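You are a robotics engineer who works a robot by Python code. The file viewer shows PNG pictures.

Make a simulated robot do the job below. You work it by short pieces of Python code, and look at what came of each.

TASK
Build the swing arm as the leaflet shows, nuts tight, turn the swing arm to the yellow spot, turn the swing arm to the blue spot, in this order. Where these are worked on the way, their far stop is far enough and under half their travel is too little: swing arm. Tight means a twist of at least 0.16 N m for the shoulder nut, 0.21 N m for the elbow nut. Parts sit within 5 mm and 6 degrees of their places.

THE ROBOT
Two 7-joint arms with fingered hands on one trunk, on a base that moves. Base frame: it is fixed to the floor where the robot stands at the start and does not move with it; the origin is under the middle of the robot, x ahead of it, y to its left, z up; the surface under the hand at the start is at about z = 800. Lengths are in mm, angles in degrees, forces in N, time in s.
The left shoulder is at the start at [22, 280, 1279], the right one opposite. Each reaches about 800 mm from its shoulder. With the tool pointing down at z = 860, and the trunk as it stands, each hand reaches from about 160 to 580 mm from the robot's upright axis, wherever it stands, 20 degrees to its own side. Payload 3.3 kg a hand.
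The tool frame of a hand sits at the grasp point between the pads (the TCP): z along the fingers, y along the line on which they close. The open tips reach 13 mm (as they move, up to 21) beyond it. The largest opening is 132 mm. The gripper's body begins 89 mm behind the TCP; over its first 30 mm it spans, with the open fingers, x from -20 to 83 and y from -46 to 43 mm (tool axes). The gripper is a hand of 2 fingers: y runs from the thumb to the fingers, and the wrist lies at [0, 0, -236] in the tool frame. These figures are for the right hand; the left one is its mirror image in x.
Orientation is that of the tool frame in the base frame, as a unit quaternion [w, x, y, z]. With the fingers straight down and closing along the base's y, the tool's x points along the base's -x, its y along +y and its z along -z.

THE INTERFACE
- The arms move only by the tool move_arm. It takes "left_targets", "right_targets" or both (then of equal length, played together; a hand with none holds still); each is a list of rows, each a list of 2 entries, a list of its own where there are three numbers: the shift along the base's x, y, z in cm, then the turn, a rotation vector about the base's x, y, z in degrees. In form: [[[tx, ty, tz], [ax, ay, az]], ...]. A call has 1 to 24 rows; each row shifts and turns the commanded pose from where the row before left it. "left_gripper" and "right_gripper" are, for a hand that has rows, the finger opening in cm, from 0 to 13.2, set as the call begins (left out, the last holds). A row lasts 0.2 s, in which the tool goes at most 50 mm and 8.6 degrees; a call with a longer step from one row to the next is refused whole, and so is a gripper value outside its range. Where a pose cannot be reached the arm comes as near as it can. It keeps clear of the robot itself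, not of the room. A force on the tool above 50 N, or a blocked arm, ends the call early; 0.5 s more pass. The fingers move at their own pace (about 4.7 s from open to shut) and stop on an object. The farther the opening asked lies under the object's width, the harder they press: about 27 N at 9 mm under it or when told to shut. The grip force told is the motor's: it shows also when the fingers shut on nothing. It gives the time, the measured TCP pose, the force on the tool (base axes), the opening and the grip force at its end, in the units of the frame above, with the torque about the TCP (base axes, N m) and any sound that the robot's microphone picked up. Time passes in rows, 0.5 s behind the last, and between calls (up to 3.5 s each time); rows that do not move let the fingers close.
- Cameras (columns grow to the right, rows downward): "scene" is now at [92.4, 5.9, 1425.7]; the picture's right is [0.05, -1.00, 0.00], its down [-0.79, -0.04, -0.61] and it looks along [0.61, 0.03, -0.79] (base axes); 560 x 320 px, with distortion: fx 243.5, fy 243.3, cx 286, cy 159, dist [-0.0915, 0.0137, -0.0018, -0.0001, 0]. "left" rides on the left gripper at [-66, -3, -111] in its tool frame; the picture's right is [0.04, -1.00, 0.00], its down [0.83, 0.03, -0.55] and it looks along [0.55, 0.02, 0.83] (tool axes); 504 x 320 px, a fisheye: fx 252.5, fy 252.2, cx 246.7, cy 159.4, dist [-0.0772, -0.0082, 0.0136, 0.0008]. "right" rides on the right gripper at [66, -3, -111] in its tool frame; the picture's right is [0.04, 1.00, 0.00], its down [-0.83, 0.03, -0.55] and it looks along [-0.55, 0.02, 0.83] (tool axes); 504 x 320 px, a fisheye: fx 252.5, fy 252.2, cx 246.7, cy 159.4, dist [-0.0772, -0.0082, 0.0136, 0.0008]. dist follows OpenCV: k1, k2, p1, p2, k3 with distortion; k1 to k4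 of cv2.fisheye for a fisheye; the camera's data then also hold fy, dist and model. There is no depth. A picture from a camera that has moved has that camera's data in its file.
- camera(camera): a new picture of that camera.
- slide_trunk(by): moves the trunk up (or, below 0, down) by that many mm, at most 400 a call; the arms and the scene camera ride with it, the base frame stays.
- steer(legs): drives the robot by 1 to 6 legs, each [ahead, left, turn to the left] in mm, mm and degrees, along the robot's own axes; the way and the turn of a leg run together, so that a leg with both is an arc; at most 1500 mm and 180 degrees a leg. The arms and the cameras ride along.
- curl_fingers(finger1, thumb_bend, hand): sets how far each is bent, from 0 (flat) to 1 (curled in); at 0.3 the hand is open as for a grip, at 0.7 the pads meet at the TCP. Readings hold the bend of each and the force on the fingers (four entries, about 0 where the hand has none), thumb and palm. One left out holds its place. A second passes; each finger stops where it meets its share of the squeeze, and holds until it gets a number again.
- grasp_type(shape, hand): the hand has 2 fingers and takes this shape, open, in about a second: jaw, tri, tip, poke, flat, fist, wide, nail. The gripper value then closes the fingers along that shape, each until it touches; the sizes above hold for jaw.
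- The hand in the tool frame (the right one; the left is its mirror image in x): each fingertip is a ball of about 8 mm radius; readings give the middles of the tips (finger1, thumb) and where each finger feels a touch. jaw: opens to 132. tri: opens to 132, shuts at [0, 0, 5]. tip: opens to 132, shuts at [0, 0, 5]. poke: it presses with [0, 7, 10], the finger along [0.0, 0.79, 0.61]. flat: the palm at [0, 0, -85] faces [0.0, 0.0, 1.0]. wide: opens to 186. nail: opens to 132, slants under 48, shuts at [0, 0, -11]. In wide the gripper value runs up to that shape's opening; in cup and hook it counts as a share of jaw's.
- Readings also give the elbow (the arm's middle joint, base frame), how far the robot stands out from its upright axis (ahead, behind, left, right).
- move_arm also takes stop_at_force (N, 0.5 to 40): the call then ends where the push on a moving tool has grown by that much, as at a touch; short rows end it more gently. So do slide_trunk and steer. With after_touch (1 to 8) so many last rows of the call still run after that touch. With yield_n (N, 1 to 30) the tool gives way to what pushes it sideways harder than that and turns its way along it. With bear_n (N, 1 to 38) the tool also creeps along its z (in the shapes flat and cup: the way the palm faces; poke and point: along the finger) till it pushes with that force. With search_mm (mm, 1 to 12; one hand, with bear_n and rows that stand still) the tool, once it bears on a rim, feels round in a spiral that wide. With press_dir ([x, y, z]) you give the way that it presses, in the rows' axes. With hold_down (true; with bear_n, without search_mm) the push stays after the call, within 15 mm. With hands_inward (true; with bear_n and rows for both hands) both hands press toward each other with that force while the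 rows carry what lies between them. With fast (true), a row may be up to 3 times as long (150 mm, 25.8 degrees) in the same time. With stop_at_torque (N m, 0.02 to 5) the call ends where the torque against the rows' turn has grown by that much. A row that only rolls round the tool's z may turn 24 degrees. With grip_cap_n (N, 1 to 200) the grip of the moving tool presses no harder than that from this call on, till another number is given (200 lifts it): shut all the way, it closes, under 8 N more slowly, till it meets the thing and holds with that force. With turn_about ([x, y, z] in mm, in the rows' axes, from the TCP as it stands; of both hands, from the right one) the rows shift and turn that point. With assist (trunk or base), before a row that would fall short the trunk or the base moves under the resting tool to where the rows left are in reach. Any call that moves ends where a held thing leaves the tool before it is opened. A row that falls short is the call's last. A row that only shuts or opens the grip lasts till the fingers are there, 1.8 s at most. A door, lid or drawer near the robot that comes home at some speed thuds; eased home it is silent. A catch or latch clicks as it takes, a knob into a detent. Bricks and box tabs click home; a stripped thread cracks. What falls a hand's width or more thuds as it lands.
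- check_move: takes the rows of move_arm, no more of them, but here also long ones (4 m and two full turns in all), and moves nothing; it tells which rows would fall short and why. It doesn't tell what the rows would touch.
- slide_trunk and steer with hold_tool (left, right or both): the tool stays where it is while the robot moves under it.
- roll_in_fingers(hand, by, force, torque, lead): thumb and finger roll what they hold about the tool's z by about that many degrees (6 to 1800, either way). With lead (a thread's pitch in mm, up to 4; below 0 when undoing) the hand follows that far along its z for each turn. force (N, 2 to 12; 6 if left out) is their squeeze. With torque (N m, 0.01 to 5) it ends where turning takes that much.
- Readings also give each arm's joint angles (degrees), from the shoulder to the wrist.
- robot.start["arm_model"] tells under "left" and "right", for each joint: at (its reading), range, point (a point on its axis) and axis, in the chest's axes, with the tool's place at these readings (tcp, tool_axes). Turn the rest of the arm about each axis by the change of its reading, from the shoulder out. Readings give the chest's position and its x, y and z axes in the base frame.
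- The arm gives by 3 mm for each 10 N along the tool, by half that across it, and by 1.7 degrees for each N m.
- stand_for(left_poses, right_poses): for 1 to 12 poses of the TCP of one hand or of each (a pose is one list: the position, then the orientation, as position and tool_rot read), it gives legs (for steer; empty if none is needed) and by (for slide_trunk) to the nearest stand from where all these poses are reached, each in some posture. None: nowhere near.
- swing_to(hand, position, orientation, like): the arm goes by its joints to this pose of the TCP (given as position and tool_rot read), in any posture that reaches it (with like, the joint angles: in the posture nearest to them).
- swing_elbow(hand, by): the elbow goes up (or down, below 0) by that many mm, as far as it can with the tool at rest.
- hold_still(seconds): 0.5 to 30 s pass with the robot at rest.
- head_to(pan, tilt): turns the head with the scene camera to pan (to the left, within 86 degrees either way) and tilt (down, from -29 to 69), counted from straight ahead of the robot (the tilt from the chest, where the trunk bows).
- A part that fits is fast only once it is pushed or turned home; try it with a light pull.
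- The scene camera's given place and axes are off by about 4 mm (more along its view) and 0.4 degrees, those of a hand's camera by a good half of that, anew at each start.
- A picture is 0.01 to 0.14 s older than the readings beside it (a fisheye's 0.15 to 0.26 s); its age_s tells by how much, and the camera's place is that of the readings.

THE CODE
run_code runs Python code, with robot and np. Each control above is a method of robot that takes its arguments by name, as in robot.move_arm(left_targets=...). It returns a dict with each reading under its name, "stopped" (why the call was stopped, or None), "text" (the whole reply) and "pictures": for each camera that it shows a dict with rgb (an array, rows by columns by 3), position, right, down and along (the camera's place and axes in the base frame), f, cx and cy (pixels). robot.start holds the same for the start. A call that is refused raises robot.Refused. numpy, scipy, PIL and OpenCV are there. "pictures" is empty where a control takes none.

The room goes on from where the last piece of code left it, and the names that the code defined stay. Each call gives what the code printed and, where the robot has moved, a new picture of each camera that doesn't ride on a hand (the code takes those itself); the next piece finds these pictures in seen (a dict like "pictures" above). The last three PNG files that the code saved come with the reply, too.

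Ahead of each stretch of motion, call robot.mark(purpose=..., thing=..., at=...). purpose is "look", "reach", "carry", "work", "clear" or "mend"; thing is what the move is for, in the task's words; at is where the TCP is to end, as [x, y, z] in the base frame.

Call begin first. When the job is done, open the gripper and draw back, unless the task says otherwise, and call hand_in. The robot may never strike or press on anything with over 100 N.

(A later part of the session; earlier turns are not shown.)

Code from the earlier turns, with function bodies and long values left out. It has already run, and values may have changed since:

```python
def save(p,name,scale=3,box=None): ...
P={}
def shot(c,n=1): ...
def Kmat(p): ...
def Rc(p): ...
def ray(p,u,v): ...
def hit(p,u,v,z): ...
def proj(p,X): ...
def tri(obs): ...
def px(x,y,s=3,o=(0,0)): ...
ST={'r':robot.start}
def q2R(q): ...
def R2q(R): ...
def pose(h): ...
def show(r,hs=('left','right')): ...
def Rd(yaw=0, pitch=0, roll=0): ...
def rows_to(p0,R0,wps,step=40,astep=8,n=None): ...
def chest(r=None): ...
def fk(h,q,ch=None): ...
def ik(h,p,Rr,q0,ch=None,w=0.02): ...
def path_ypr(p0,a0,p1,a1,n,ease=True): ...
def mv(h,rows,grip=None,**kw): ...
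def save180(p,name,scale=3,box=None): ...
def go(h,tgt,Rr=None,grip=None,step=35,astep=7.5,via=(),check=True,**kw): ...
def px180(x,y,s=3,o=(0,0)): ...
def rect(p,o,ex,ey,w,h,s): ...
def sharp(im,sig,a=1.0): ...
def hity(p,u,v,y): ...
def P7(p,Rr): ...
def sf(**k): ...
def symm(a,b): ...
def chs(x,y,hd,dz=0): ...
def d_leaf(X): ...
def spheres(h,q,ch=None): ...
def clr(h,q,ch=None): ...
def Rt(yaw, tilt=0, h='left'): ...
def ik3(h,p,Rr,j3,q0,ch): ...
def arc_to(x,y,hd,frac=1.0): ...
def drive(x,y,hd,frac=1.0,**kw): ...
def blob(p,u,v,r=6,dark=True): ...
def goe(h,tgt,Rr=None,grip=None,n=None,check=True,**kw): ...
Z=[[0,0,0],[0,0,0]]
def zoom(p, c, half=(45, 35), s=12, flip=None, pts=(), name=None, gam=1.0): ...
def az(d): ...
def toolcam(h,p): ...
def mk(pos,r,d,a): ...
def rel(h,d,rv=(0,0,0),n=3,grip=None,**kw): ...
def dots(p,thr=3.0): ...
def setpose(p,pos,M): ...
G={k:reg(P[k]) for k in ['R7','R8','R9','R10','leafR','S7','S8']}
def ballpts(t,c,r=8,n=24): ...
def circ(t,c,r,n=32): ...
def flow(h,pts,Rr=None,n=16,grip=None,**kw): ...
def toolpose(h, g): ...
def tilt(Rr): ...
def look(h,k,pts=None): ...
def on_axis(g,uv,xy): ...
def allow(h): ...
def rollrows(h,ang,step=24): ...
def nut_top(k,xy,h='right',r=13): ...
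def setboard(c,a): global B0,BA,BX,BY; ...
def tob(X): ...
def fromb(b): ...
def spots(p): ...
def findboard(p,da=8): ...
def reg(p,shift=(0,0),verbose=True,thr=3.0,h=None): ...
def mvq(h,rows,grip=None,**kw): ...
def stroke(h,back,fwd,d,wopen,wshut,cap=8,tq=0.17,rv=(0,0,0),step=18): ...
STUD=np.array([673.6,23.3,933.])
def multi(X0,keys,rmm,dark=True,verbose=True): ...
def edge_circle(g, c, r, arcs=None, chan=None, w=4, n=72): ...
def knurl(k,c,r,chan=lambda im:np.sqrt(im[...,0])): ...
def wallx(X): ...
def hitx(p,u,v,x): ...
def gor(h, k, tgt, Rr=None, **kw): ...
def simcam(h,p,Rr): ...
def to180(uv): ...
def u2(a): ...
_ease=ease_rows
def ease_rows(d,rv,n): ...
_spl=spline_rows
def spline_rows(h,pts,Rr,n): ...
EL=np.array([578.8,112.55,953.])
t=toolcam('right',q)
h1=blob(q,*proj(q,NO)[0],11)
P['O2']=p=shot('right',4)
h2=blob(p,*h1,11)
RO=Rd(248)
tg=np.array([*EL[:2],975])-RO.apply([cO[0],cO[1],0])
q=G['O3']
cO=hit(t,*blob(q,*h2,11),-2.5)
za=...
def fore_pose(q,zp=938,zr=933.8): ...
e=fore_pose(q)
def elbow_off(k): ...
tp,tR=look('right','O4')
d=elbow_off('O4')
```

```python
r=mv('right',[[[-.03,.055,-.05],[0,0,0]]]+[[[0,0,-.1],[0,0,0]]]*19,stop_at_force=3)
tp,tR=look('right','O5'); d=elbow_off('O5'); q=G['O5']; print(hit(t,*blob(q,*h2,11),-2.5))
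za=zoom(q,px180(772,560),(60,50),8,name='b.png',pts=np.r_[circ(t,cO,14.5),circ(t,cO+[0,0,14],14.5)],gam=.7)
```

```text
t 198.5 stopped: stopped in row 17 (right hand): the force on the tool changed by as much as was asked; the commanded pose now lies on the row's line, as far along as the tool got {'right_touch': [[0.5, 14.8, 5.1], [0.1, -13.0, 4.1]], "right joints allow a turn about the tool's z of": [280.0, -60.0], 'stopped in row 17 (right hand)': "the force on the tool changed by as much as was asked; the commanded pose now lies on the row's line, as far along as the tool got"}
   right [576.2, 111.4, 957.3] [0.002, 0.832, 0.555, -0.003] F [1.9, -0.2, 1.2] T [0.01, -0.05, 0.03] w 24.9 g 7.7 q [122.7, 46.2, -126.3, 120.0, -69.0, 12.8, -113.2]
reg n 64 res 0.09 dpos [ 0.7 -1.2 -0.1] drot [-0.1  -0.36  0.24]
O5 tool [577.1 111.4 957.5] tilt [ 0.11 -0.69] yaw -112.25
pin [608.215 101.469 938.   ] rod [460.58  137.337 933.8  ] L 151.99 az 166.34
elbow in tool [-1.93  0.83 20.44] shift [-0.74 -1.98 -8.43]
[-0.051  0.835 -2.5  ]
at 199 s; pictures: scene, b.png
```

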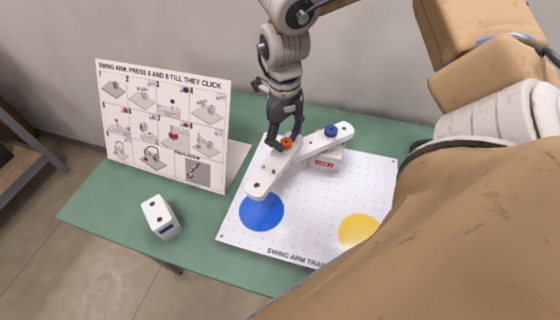

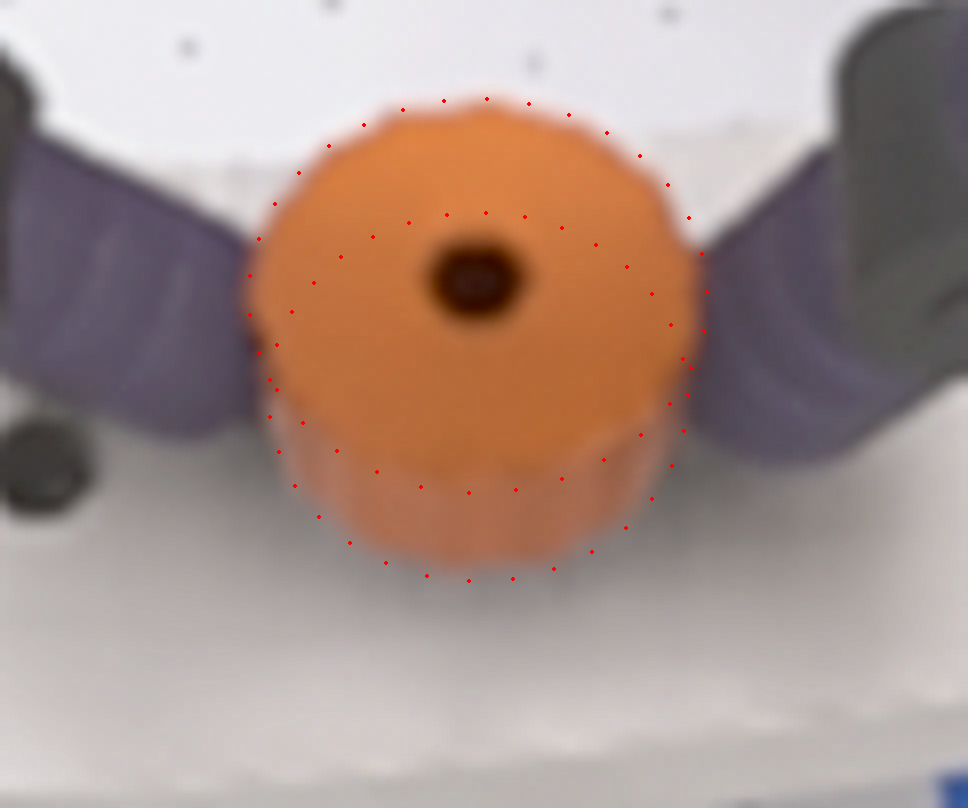

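```python
robot.mark(purpose='work',thing='elbow nut',at=[577,111,953])
def turnrows(fwd,step=18):
    n=int(np.ceil(abs(fwd)/step)); w=np.r_[.5,np.ones(n-1),.5]; w=w/w.sum()*fwd
    return [[[0,0,0],[0,0,-float(a)]] for a in w]
def nut_in_tool(p,R=14.15):
    # fit the top face from the hole's centre and the far half of its outline
    t=toolcam('right',p); uv=blob(p,*h2,13); chan=lambda im:(im[...,0]-im[...,2])/(im.sum(2)+20)
    c=hit(t,*uv,-2.5); e=edge_circle(t,c,R,chan=chan,w=2.5,n=120); e=e[np.cos(e[:,3])<-.02]
    X=np.array([hit(t,u,v,-2.5) for u,v in e[:,:2]])-c; rr=np.hypot(X[:,0],X[:,1]).mean()
    z=-111.8+109.3*R/rr; return hit(t,*uv,z).round(2),round(rr,2)
print(nut_in_tool(P['O3']),nut_in_tool(P['O5']),nut_in_tool(P['O1']))
r=mv('right',turnrows(230,16)+[Z],stop_at_torque=0.2,bear_n=2)
tp,tR=look('right','O6'); print(nut_in_tool(P['O6']))
za=zoom(P['O6'],px180(772,560),(60,50),6,name='b.png',gam=.7)
```

```text
(array([-2.92,  0.88,  2.59]), np.float64(13.52)) (array([-2.76,  0.94,  2.02]), np.float64(13.59)) (array([ 1.27,  1.54, -4.06]), np.float64(14.36))
t 202.3 stopped: None {'right_touch': [[0.3, 13.6, 4.7], [0.1, -14.0, 4.2]], "right joints allow a turn about the tool's z of": [50.0, -290.0]}
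   right [578.1, 111.3, 957.5] [0.003, -0.154, 0.988, -0.001] F [0.1, 0.0, 1.4] T [-0.01, -0.01, -0.01] w 24.9 g 8.4 q [108.9, 50.6, -105.7, 119.5, -83.3, 8.5, 115.3]
reg n 65 res 0.05 dpos [ 1.9 -0.1 -0.6] drot [0.22 0.09 0.31]
O6 tool [578.3 111.2 956.5] tilt [0.47 0.31] yaw 18.04
(array([-3.53,  0.82,  2.25]), np.float64(13.56))
at 202 s; pictures: scene, b.png
```

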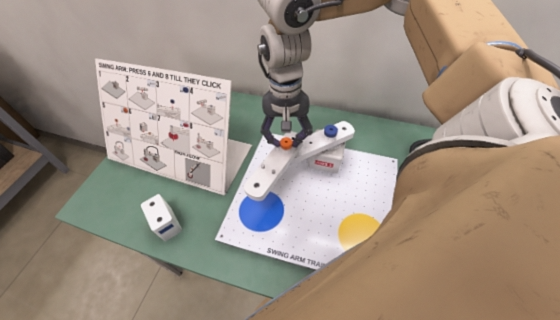

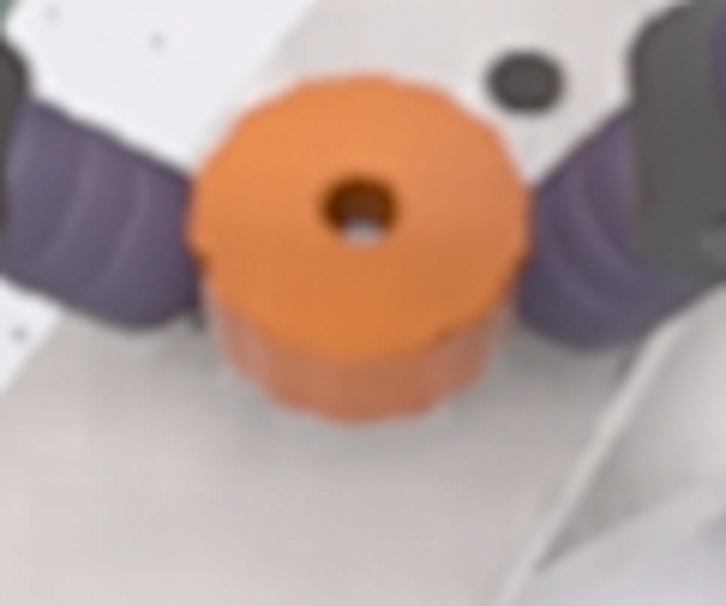

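```python
ztop=959.3; turned=230
def stroke2(i,back=230,fwd=230):
    global ztop,turned
    mvq('right',[Z],grip=37)
    mvq('right',[[[0,0,0],[0,0,back/10]]]*10+[Z])
    k=f'OS{i}'; P[k]=shot('right',4); G[k]=q=reg(P[k],verbose=False); tp,tR=toolpose('right',q)
    X=hit(q,*blob(q,*h2,14),ztop); d=X-tp-[0,0,2.5]; print(i,'nut',X.round(1),'off',d.round(1))
    zoom(q,px180(772,530),(25,20),8,name=f's{i%3}.png',gam=.7)
    assert np.linalg.norm(d)<5
    d[:2]*=.7; d[2]=max(d[2],952.3-tp[2])
    mvq('right',[[list(map(float,d/10)),[0,0,0]]]+[Z]*3,grip=15,grip_cap_n=8)
    y0=az(-pose('right')[1].apply([1,0,0]))
    r=mv('right',turnrows(fwd,18),stop_at_torque=0.17)
    a=(y0-az(-pose('right')[1].apply([1,0,0])))%360; turned+=a; ztop-=a/360
    return r
for i in range(3):
    r=stroke2(i)
    if r['stopped']: break
print(turned,ztop)
```

```text
heading off 2.8
0 nut [577.9 110.9 959.3] off [0.2 0.  0.6]
t 210.6 stopped: None {'right_touch': [[1.9, 14.3, 4.4], [0.0, -14.8, 4.5]], "right joints allow a turn about the tool's z of": [50.0, -290.0]}
   right [577.3, 111.1, 956.7] [0.003, -0.155, 0.988, -0.001] F [0.2, 0.6, 0.2] T [0.04, -0.03, 0.01] w 27.2 g 7.7 q [117.5, 48.5, -118.5, 120.2, -74.7, 10.4, 116.1]
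  heading off 1.25
1 nut [577.6 110.6 958.7] off [-0.  -1.3 -0.3]
t 218.8 stopped: None {'right_touch': [[0.8, 13.5, 5.5], [0.2, -13.9, 3.7]], "right joints allow a turn about the tool's z of": [50.0, -290.0]}
   right [577.8, 111.5, 956.7] [0.003, -0.154, 0.988, -0.001] F [0.4, 0.8, 0.2] T [0.02, 0.01, -0.02] w 25.7 g 8.0 q [119.2, 47.9, -120.9, 120.5, -73.0, 10.9, 116.6]
  heading off 2.7
2 nut [577.3 109.9 958. ] off [-0.1 -0.3 -0.5]
t 227.2 stopped: None {'right_touch': [[-0.6, 13.6, 5.6], [0.2, -13.9, 4.1]], "right joints allow a turn about the tool's z of": [50.0, -290.0]}
   right [577.8, 110.7, 956.1] [0.003, -0.153, 0.988, -0.002] F [-0.2, 0.8, 0.4] T [0.01, 0.0, 0.03] w 25.6 g 7.7 q [118.4, 48.3, -120.0, 120.4, -73.5, 10.6, 116.4]
919.4921186699544 957.3847441148056
at 227 s; pictures: scene, s0.png, s1.png, s2.png
```

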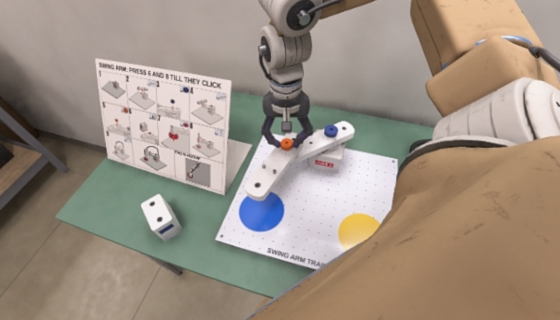

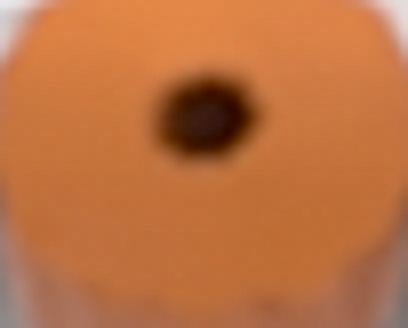

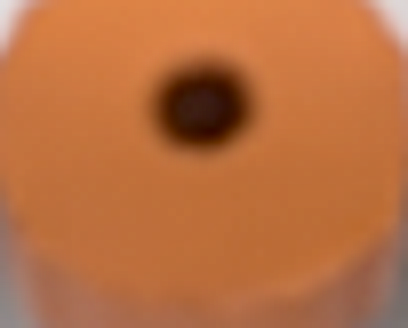

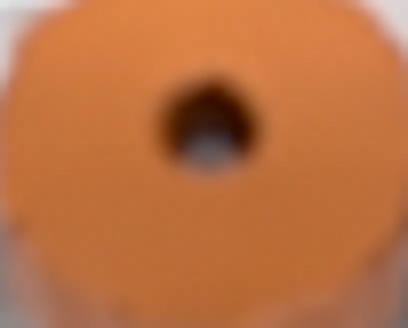

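```python
for i in range(3,7):
    r=stroke2(i)
    if r['stopped']: break
print(turned,ztop)
tp,tR=look('right','O7'); zoom(P['O7'],px180(772,560),(60,50),6,name='b.png',gam=.7)
```

```text
heading off 7.1
3 nut [577.  109.8 957.4] off [-0.7 -0.5 -1.1]
t 235.0 stopped: None {'right_touch': [[0.4, 15.5, 5.2], [0.1, -14.0, 3.9]], "right joints allow a turn about the tool's z of": [50.0, -290.0]}
   right [574.2, 110.2, 955.1] [0.004, -0.155, 0.988, 0.0] F [-1.5, 2.3, 1.0] T [-0.01, 0.02, 0.15] w 25.3 g 7.9 q [119.9, 47.7, -122.1, 121.1, -72.0, 10.7, 117.0]
4 nut [578.2 110.9 956.7] off [ 0.7  1.5 -0.3]
t 241.3 stopped: stopped in row 6 (right hand): the torque grew by the amount asked; the commanded pose is now the measured one {'right_touch': [[-0.2, 12.6, 4.8], [1.1, -15.3, 4.9]], "right joints allow a turn about the tool's z of": [200.0, -140.0], 'stopped in row 6 (right hand)': 'the torque grew by the amount asked; the commanded pose is now the measured one'}
   right [574.5, 113.4, 956.2] [-0.005, 0.989, -0.146, -0.006] F [-0.7, 1.5, -0.1] T [0.03, 0.03, 0.01] w 23.6 g 8.0 q [118.7, 48.7, -120.3, 120.3, -72.5, 10.9, -29.5]
1234.0061323411528 956.51109407683
  heading off 2.3
reg n 83 res 0.07 dpos [-0.1  0.  -0.5] drot [-0.43  0.15  0.1 ]
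O7 tool [575.8 112.8 955.5] tilt [-0.85  0.23] yaw 161.01
at 241 s; pictures: scene, s0.png, s1.png, b.png
```

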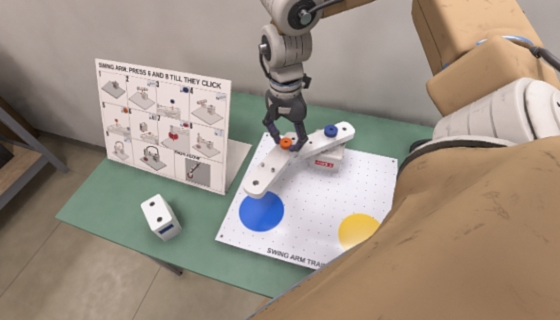

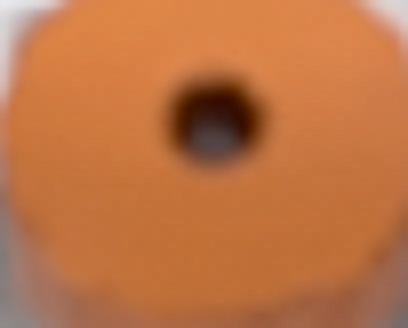

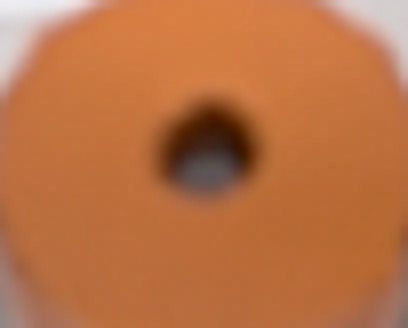

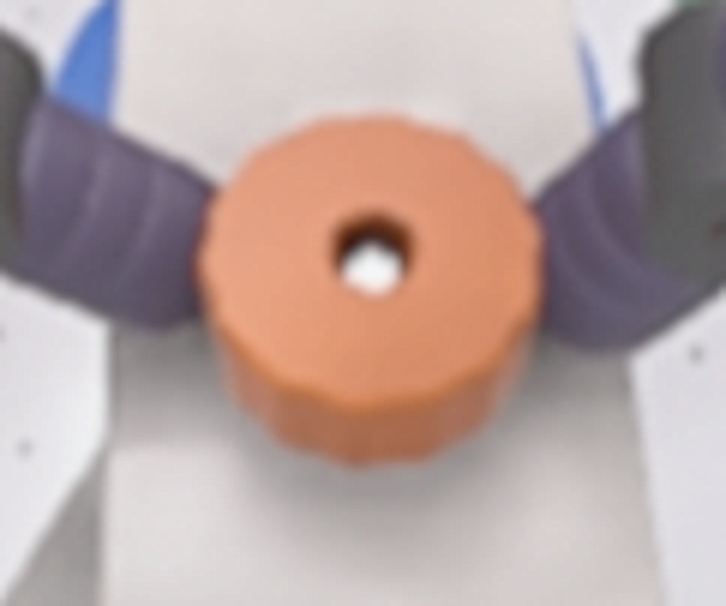

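```python
mvq('right',[Z],grip=36,grip_cap_n=200)
r=mv('right',[[[.2,-.1,-.1],[0,-.6,0]],Z,Z])
tp,tR=look('right','O8'); q=G['O8']; zoom(q,px180(772,560),(60,50),6,name='b.png',gam=.7,pts=circ(q,[578.3,111.8,955.5],14.1)); save180(q,'a.png',2)
print(fore_pose(q,937,937))
```

```text
t 243.1 stopped: None {'left_mean force': [-0.64, -0.24, -0.06], 'right_mean force': [0.19, 0.28, -0.04], "right joints allow a turn about the tool's z of": [200.0, -140.0]}
   right [575.4, 111.8, 953.7] [-0.005, 0.989, -0.146, -0.001] F [0.2, -0.3, 0.4] T [-0.02, 0.0, 0.0] w 36.0 g 0.1 q [118.6, 48.8, -120.5, 120.6, -72.6, 10.3, -29.3]
reg n 84 res 0.07 dpos [-0.5 -0.4 -0.3] drot [-0.18  0.11  0.07]
O8 tool [577.1 111.5 954. ] tilt [-0.37  0.41] yaw 163.44
pin [609.299 104.529 937.   ] rod [461.139 140.969 937.   ] L 152.58 az 166.18
[578.225 112.172 937.   ]
at 243 s; pictures: scene, b.png, a.png
```

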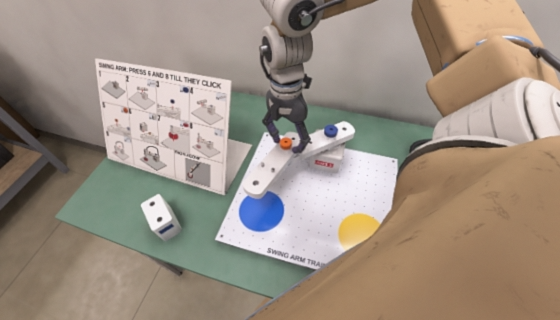

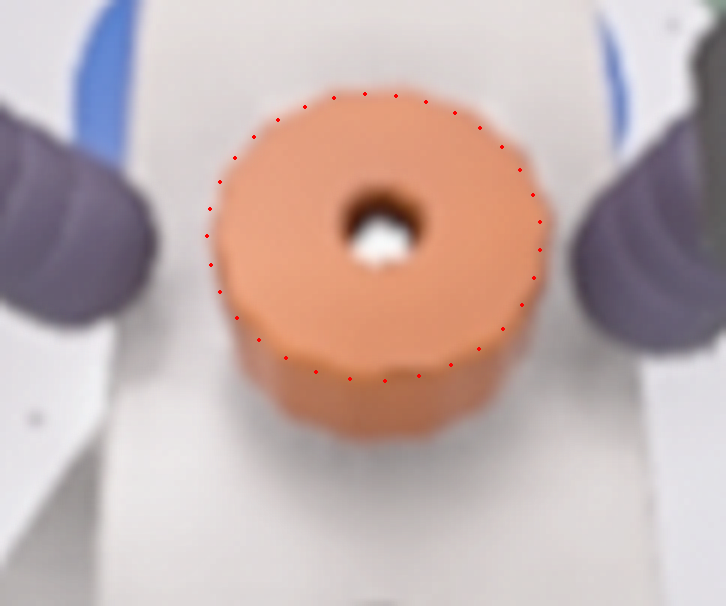

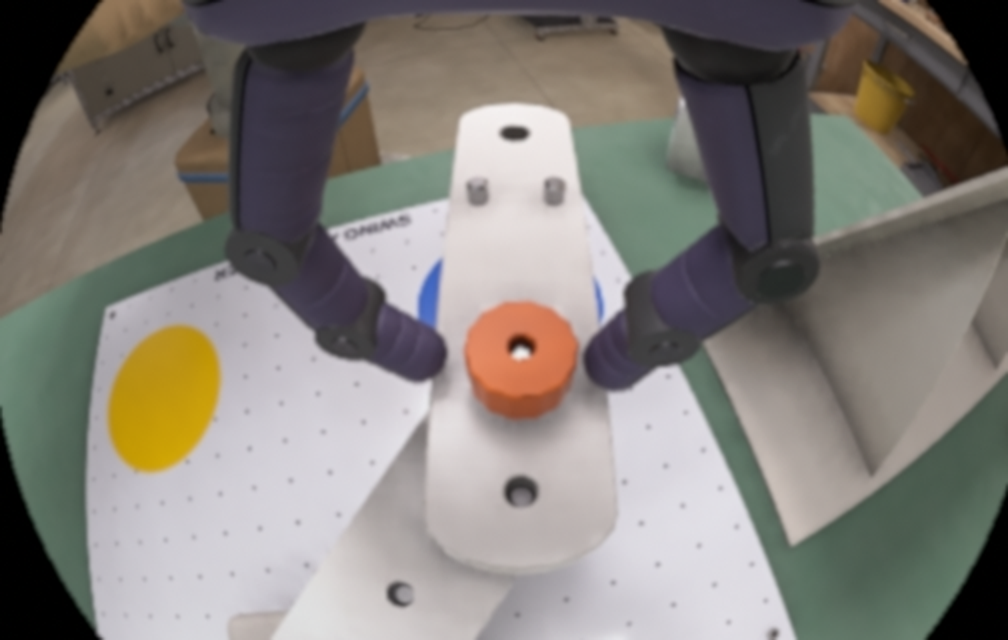

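```python
mvq('right',[[[.09,.06,0],[0,0,0]]])
r=show(robot.roll_in_fingers(hand='right',by=240,force=12,torque=0.32,lead=1.0),'right')
tp,tR=look('right','O9'); q=G['O9']; zoom(q,px180(772,560),(60,50),6,name='b.png',gam=.7,pts=circ(q,[578.3,112.2,955.5],14.1)); save180(q,'a.png',2)
print(fore_pose(q,937,937))
```

```text
t 283.9 stopped: it turns too hard, or the strokes slip, at about 0.06 N m {'left_mean force': [0.21, -0.07, -0.26], 'right_mean force': [1.12, -0.83, -0.02], 'fingers rolled': 109.0, 'strokes': 5}
   right [594.6, 111.7, 955.6] [0.006, 0.972, -0.234, 0.005] F [0.9, -0.7, 0.3] T [0.0, 0.01, 0.0] w 84.1 g 0.2 q [115.2, 50.0, -115.8, 116.1, -78.0, 10.8, -24.1]
reg n 87 res 0.07 dpos [ 1.   0.1 -0.5] drot [-0.15  0.16  0.16]
O9 tool [594.8 111.6 955.6] tilt [ 0.2  -0.99] yaw 153.16
pin [613.007 103.855 937.   ] rod [481.566 126.363 937.   ] L 133.35 az 170.28
[581.466 109.256 937.   ]
at 284 s; pictures: scene, b.png, a.png
```

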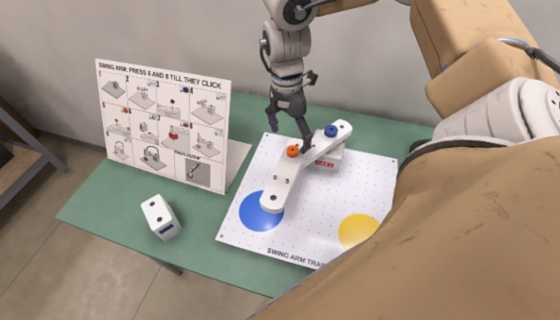

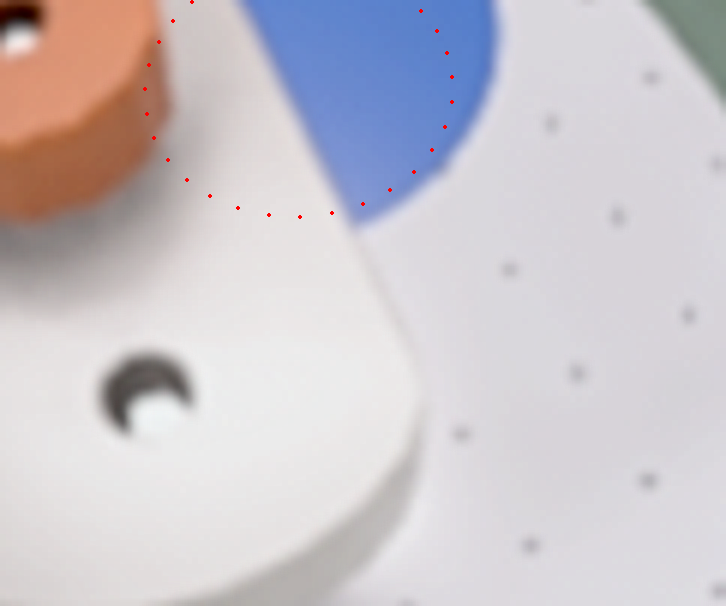

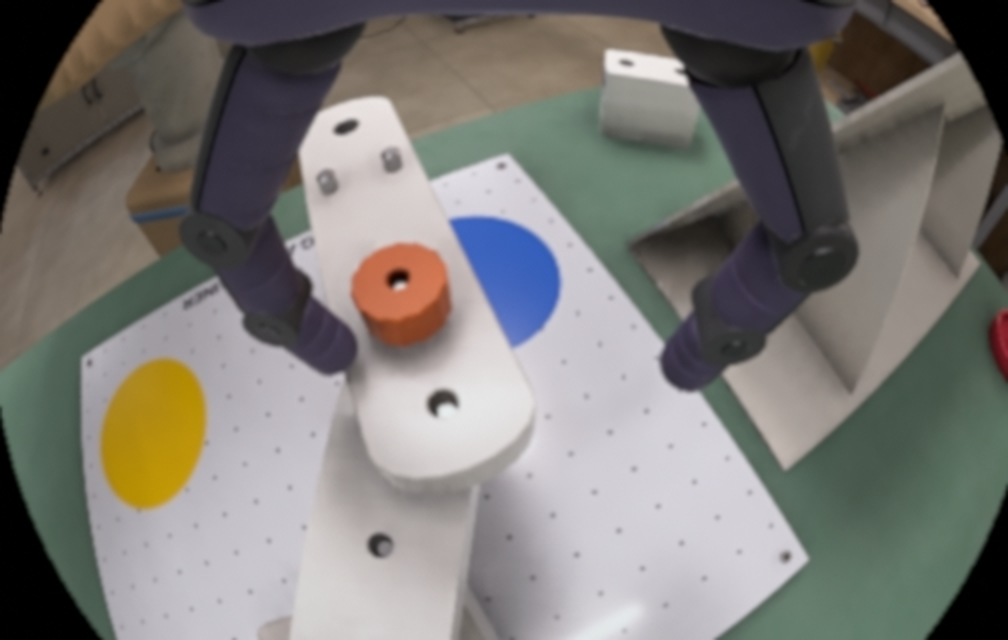

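```python
print([l for l in r['text'].split('\n') if not l.startswith(('left','right_','chest','head'))])
q=G['O9']
def arm_pts(a):
    e=np.r_[STUD[:2],937]+130*u2(a); f=u2(a+29.7)
    return dict(elbow=e,pin=e-32*f,rod=e+120*f,dpin=np.r_[STUD[:2],918.6]+60*u2(a),tail=np.r_[STUD[:2],918.6]-45*u2(a))
b=hit(q,*blob(q,*px180(346,127,2),9),937); n=hit(q,*px180(398.5,279,2),955.5); pn=hit(q,*px180(443,404,2),937); dp=hit(q,*px180(380,545,2),918.6)
print(b,n,pn,dp,az(n-STUD),np.linalg.norm((n-STUD)[:2]),az(dp-STUD),az(b-pn),np.linalg.norm(b-pn),pn+(b-pn)*32/np.linalg.norm(b-pn))
tp,tR=toolpose('right',q); print([(tp+tR.apply(f)).round(1) for f in r['right_fingertips']])
```

```text
['time: 283.9', 'trunk travel left (down, up): [-510.0, 251.0]', 'robot x, y, heading: [142.2, -61.0, 64.8]', 'stands out: [423.0, 308.0, 576.0, 557.0]', 'fingers rolled: 109.0', 'strokes: 5', 'stopped: it turns too hard, or the strokes slip, at about 0.06 N m']
[439.686  91.945 937.   ] [559.926  90.291 955.5  ] [593.284  89.195 937.   ] [621.458  53.816 918.6  ] 149.48811458048115 131.9452281383773 149.66193677752187 178.974302356177 153.62330107241775 [561.289  89.767 937.   ]
[array([573. ,  68.6, 951.6]), array([616.8, 153.7, 949.9])]
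at 284 s; pictures: none, as the robot has not moved
```

```python
EL=np.array([561.2,89.7,953.])
robot.mark(purpose='mend',thing='elbow nut',at=[561,90,953])
pp,R0=pose('right'); off=pp-tp
r=flow('right',[np.array([586,98,955])+off,np.array([*EL[:2],953.5])+off],Rd(165)*tR.inv()*R0,n=8,grip=40)
tp,tR=look('right','O10'); q=G['O10']; za=zoom(q,px180(772,560),(60,50),8,name='b.png',gam=.7,pts=circ(q,[*EL[:2],955.5],14.1)); save180(q,'a.png',2)
def fore_pose(q,a0,z=937):
    A_=arm_pts(a0); a=hit(q,*blob(q,*proj(q,A_['pin'])[0],11),z); b=hit(q,*blob(q,*proj(q,A_['rod'])[0],10),z); L=np.linalg.norm(b-a)
    e=a+(b-a)*32/L; print('pin',a,'rod',b,'L',round(L,2),'az',round(az(b-a),2),'elbow',e,'heading',round(az(e-STUD),2)); return e
fore_pose(q,149.5); print(r['right_fingertips'])
```

```text
t 285.8 stopped: None {"right joints allow a turn about the tool's z of": [190.0, -140.0]}
   right [560.6, 89.6, 953.6] [-0.004, 0.991, -0.132, 0.004] F [0.0, -0.3, -0.1] T [-0.02, 0.02, 0.01] w 40.0 g 0.1 q [118.3, 50.4, -118.5, 128.4, -74.1, 8.4, -24.7]
reg n 87 res 0.06 dpos [ 1.8  0.7 -1.4] drot [-0.37  0.08 -0.53]
O10 tool [563.7  89.6 953.5] tilt [ 0.21 -0.04] yaw 164.33
pin [592.588  89.73  937.   ] rod [439.84   92.311 937.   ] L 152.77 az 179.03 elbow [560.593  90.27  937.   ] heading 149.35
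[[0.2, 27.5, 5.8], [0.2, -29.0, 4.7]]
at 286 s; pictures: scene, b.png, a.png
```

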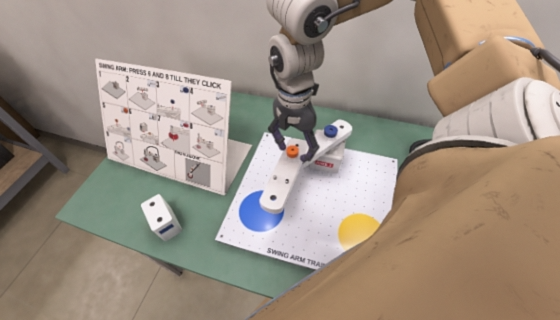

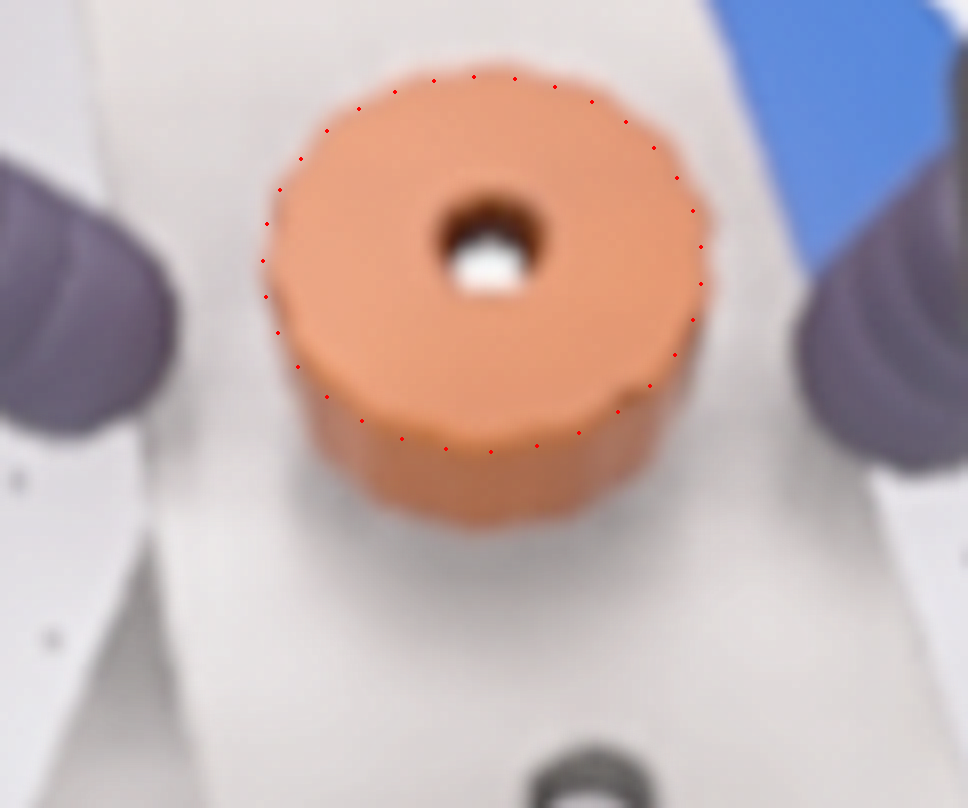

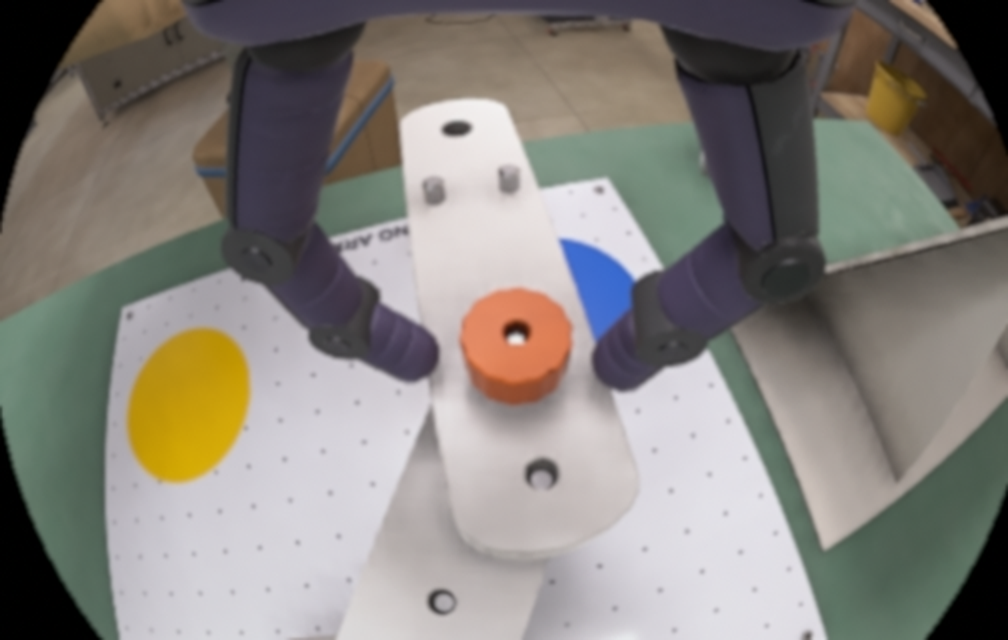

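```python
ease_rows=_ease; spline_rows=_spl
def settle(): ST['r']=robot.hold_still(seconds=0.5); return ST['r']
settle(); tp,tR=look('right','O11'); e=fore_pose(G['O11'],149.4); n=hit(G['O11'],*proj(G['O11'],e+[0,0,18.5])[0],955.5); print(tR.inv().apply(e-tp))
za=zoom(G['O11'],px180(772,560),(60,50),6,name='b.png',gam=.7,pts=circ(G['O11'],e+[0,0,18.5],14.1))
```

```text
reg n 87 res 0.06 dpos [-0.4  0.7 -1.5] drot [-0.19  0.09  0.19]
O11 tool [561.3  89.3 953.4] tilt [0.12 0.11] yaw 165.03
pin [592.351  89.619 937.   ] rod [439.967  92.467 937.   ] L 152.41 az 178.93 elbow [560.356  90.217 937.   ] heading 149.42
[-1.126 -0.576 16.387]
at 286 s; pictures: scene, b.png
```

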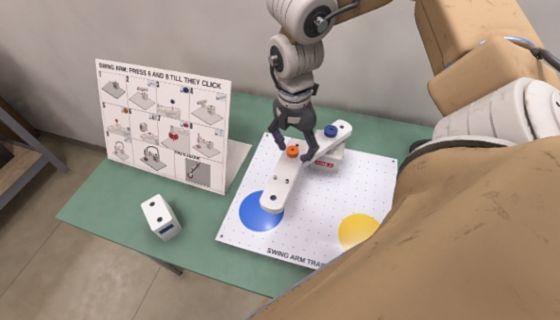

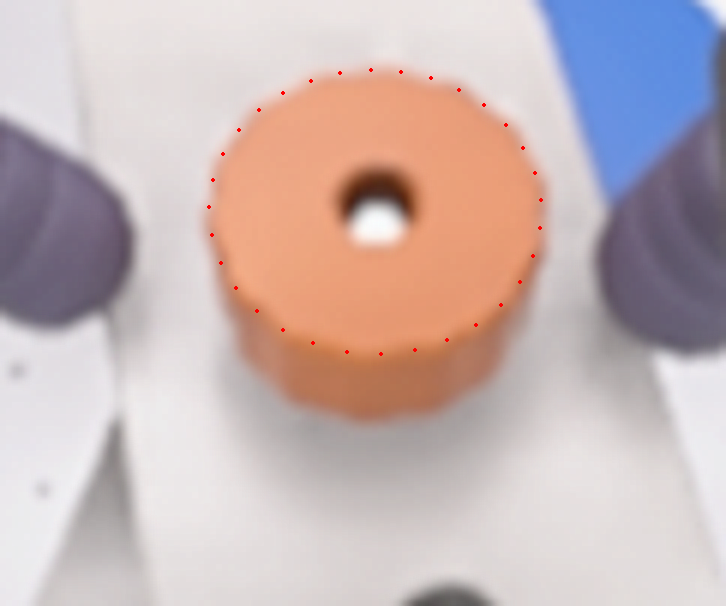

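```python
EL=np.r_[e[:2],953.]
robot.mark(purpose='work',thing='elbow nut',at=[560,90,954])
r=mv('right',[[[-.09,.08,.04],[0,0,0]]]+[Z]*6,grip=10,grip_cap_n=16)
for i in range(6):
    r=mvq('right',[[[0,0,0],[0,0,-2.5]]]*2,stop_at_torque=0.3)
    print(round(az(-pose('right')[1].apply([1,0,0])),1),r['right_wrist_torque'],r['right_contact_force'],r['right_finger_force'],r.get('right_touch'),r['right_position'])
    if r['stopped'] or r['right_wrist_torque'][2]>0.28: break
tp,tR=look('right','O12'); e=fore_pose(G['O12'],149.4); print(tR.inv().apply(e-tp))
za=zoom(G['O12'],px180(772,560),(60,50),6,name='b.png',gam=.7,pts=circ(G['O12'],e+[0,0,18.5],14.1))
```

```text
t 288.2 stopped: None {'left_mean force': [-0.22, 0.13, -0.08], 'right_mean force': [0.32, 0.5, 0.46], 'right_touch': [[-0.2, 13.9, 4.9], [0.1, -13.6, 3.3]], "right joints allow a turn about the tool's z of": [190.0, -140.0]}
   right [558.9, 91.2, 953.7] [-0.002, 0.991, -0.132, 0.001] F [0.3, 1.3, -0.2] T [0.01, 0.02, 0.0] w 24.1 g 16.0 q [118.2, 50.0, -118.3, 128.2, -74.1, 8.7, -24.6]
160.0 [0.02, -0.01, 0.13] [0.4, 2.2, 0.1] 16.2 [[-0.5, 14.3, 4.7], [0.2, -14.2, 4.6]] [559.0, 91.2, 954.0]
155.3 [0.01, -0.04, 0.22] [-0.1, 1.7, -0.8] 15.5 [[0.4, 13.6, 4.4], [0.8, -13.9, 4.7]] [560.0, 91.4, 954.4]
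150.0 [-0.01, 0.02, 0.13] [-2.9, 2.6, 0.6] 16.6 [[-0.2, 13.8, 4.3], [0.8, -13.4, 3.5]] [558.6, 91.6, 954.2]
145.4 [0.0, 0.05, 0.21] [-5.6, 4.4, 0.7] 16.2 [[1.1, 14.7, 4.0], [2.5, -13.6, 4.4]] [559.9, 92.5, 953.4]
140.5 [0.05, 0.0, 0.27] [-5.0, 6.0, -0.1] 16.4 [[0.5, 13.5, 3.6], [2.0, -13.7, 5.0]] [557.4, 92.5, 954.1]
135.6 [0.06, 0.05, 0.36] [-5.4, 6.2, -0.1] 16.1 [[-0.2, 13.4, 4.2], [2.1, -13.7, 3.7]] [557.5, 92.9, 954.2]
reg n 72 res 0.06 dpos [ 0.5  0.8 -1.2] drot [-0.26  0.07  0.45]
O12 tool [558.1  93.1 954.1] tilt [-0.01  0.04] yaw 136.16
pin [594.147  89.225 937.   ] rod [429.186  91.518 937.   ] L 164.98 az 179.2 elbow [562.151  89.669 937.   ] heading 149.23
[ 5.273 -0.347 17.064]
at 293 s; pictures: scene, b.png
```

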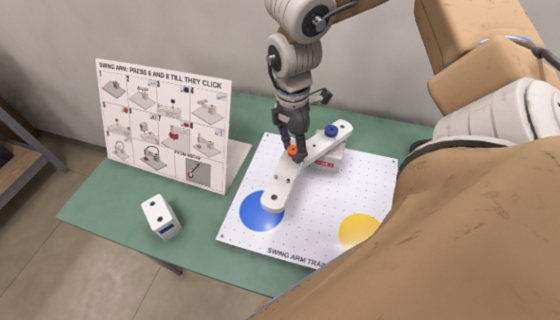

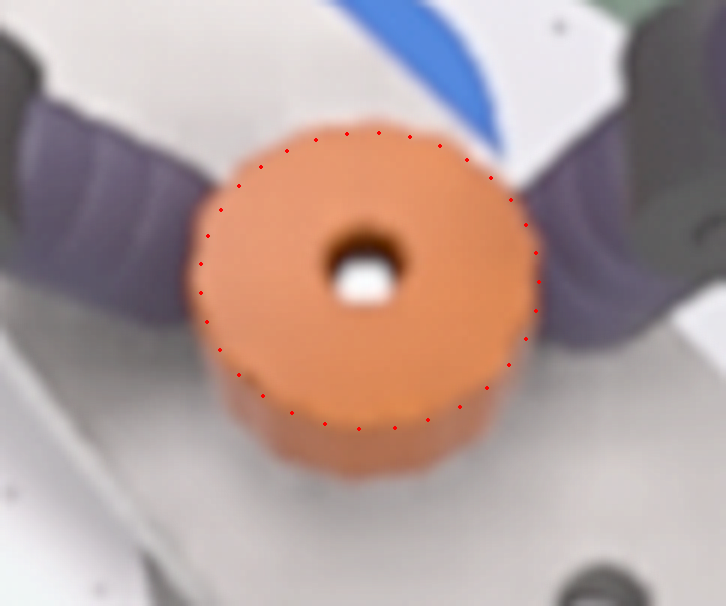

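```python
robot.mark(purpose='clear',thing='elbow nut',at=[580,70,1045])
r=mv('right',[Z]*2+[[[0,0,.4],[0,0,0]],[[0,0,1.2],[0,0,0]],[[.3,-.2,2],[0,0,-2]],[[.7,-.5,2.4],[0,0,-4]],[[.7,-.6,2],[0,0,-4]],[[.4,-.5,1],[0,0,-2]]],grip=45,grip_cap_n=200)
tp,tR=look('right','O13'); save180(P['O13'],'a.png')
g=G['Lpark']
H1=multi(hit(g,*px180(773,676),860),['Lpark','Rmid','right0','S7'],6); H2=multi(hit(g,*px180(677,622),860),['Lpark','Rmid','right0','S7'],6)
print(az(H1-H2),np.linalg.norm(H1-H2),[hit(g,*px180(*a),H1[2]).round(1) for a in [(678,562),(836,652),(778,742),(615,643)]])
print(tri([(g,*blob(g,*px180(773,676),8)),(G['F5'],*blob(G['F5'],*px180(652,84),4))]))
```

```text
t 296.9 stopped: None {"right joints allow a turn about the tool's z of": [160.0, -180.0]}
   right [580.4, 73.5, 1043.0] [0.0, 0.878, -0.478, 0.001] F [0.0, 0.1, -0.1] T [0.03, -0.03, -0.03] w 45.3 g 0.1 q [142.2, 51.7, -126.7, 127.7, -76.9, 26.8, 11.4]
reg n 72 res 0.07 dpos [-0.6 -1.1 -0.8] drot [0.22 0.47 0.27]
O13 tool [ 581.3   72.  1044.4] tilt [-0.43  0.16] yaw 123.05
[335.1 335.8 869.8] [[-0.5, -0.2], [-0.0, 0.3], [-0.1, 0.0], [-0.2, 0.3]]
[361.6 377.6 872. ] [[-0.7, 0.1], [0.1, 0.1], [-0.1, -0.1], [-0.4, 0.2]]
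-122.37352408006491 49.541194979531944 [array([392.9, 378.3, 869.8]), array([345.4, 308.5, 869.8]), array([305.3, 335.7, 869.8]), array([352.4, 406.3, 869.8])]
(array([335.1, 336.3, 870.2]), [array([-0.2, -0.1]), array([-0.1,  0. ])])
at 297 s; pictures: scene, a.png
```

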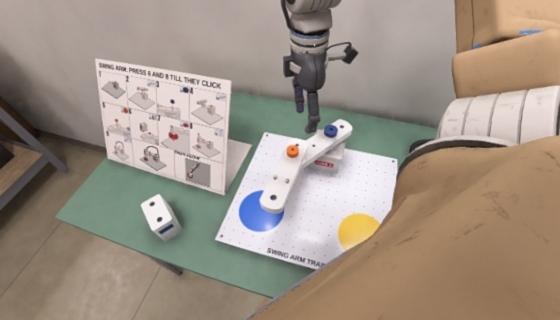

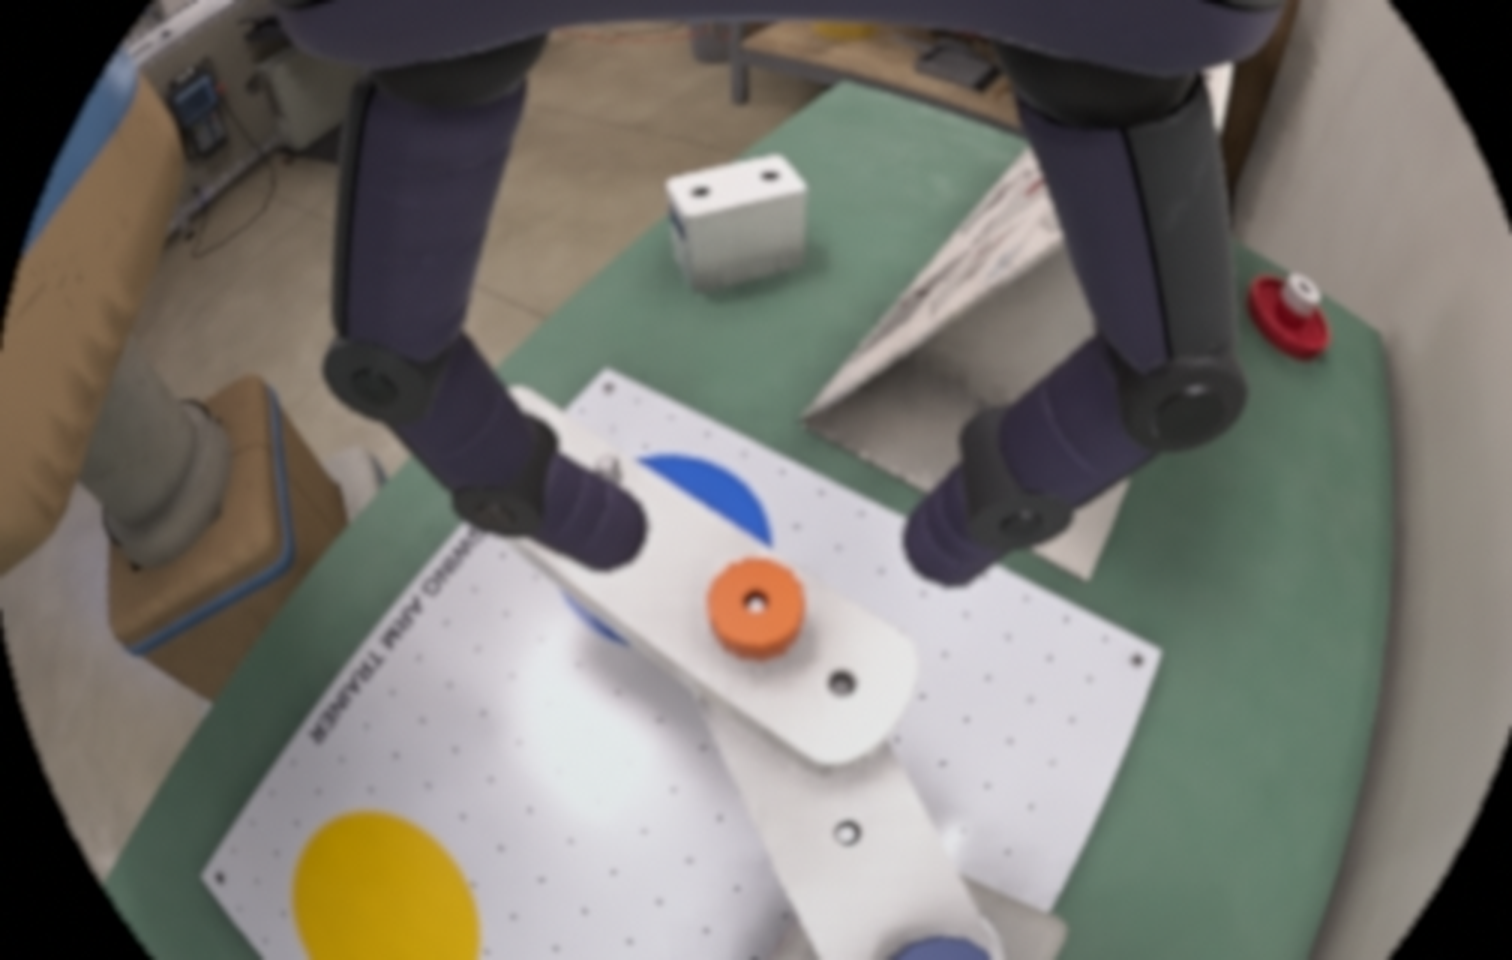

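```python
robot.mark(purpose='reach',thing='head block',at=[349,357,858])
r=drive(125,-45,15)
robot.mark(purpose='look',thing='head block',at=[349,357,858])
r=show(robot.head_to(pan=12,tilt=58),'left')
robot.mark(purpose='reach',thing='head block',at=[349,357,858])
r=goe('left',[349,357,905],Rd(237),grip=72,n=11); settle()
tp,tR=look('left','H1'); save180(P['H1'],'a.png'); print(ST['r']['left_fingertips'])
```

```text
t 299.5 stopped: None {}
   left [318.5, 358.6, 1019.6] [-0.001, 0.991, 0.131, -0.002] F [0.5, 0.1, -1.0] T [-0.01, 0.01, -0.03] w 131.9 g 0.1 q [129.2, 56.2, -112.8, 132.1, -83.6, 21.7, 72.8]
   right [508.8, -294.6, 1044.4] [0.0, -0.595, 0.804, -0.001] F [0.2, -0.4, -0.2] T [0.04, -0.02, -0.01] w 45.3 g 0.1 q [142.2, 51.7, -126.7, 127.7, -76.9, 26.8, 11.4]
   leg [ -3.  24. -50.] base [123.2, -42.4, 15.4] chest [130.4, -43.6, 1228.8]
t 301.2 stopped: None {}
   left [318.2, 358.8, 1019.6] [0.0, 0.991, 0.132, -0.002] F [-0.3, 0.7, -0.4] T [0.02, 0.0, -0.03] w 131.9 g 0.1 q [129.3, 56.3, -112.8, 132.1, -83.6, 21.7, 72.8]
t 304.4 stopped: None {"left joints allow a turn about the tool's z of": [280.0, -60.0]}
   left [347.9, 356.3, 904.6] [0.0, 0.878, 0.478, -0.001] F [0.2, 0.3, 0.4] T [-0.03, -0.02, 0.0] w 73.2 g 0.0 q [112.4, 49.4, -125.2, 122.1, -67.0, 2.0, 110.6]
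reg n 27 res 0.07 dpos [ 1.2  1.2 -0.5] drot [-0.11 -0.09  0.15]
H1 tool [350.8 357.8 902. ] tilt [ 0.11 -0.16] yaw -122.69
[[-0.2, 43.8, 4.8], [-0.2, -45.1, 4.7]]
at 305 s; pictures: scene, a.png
```

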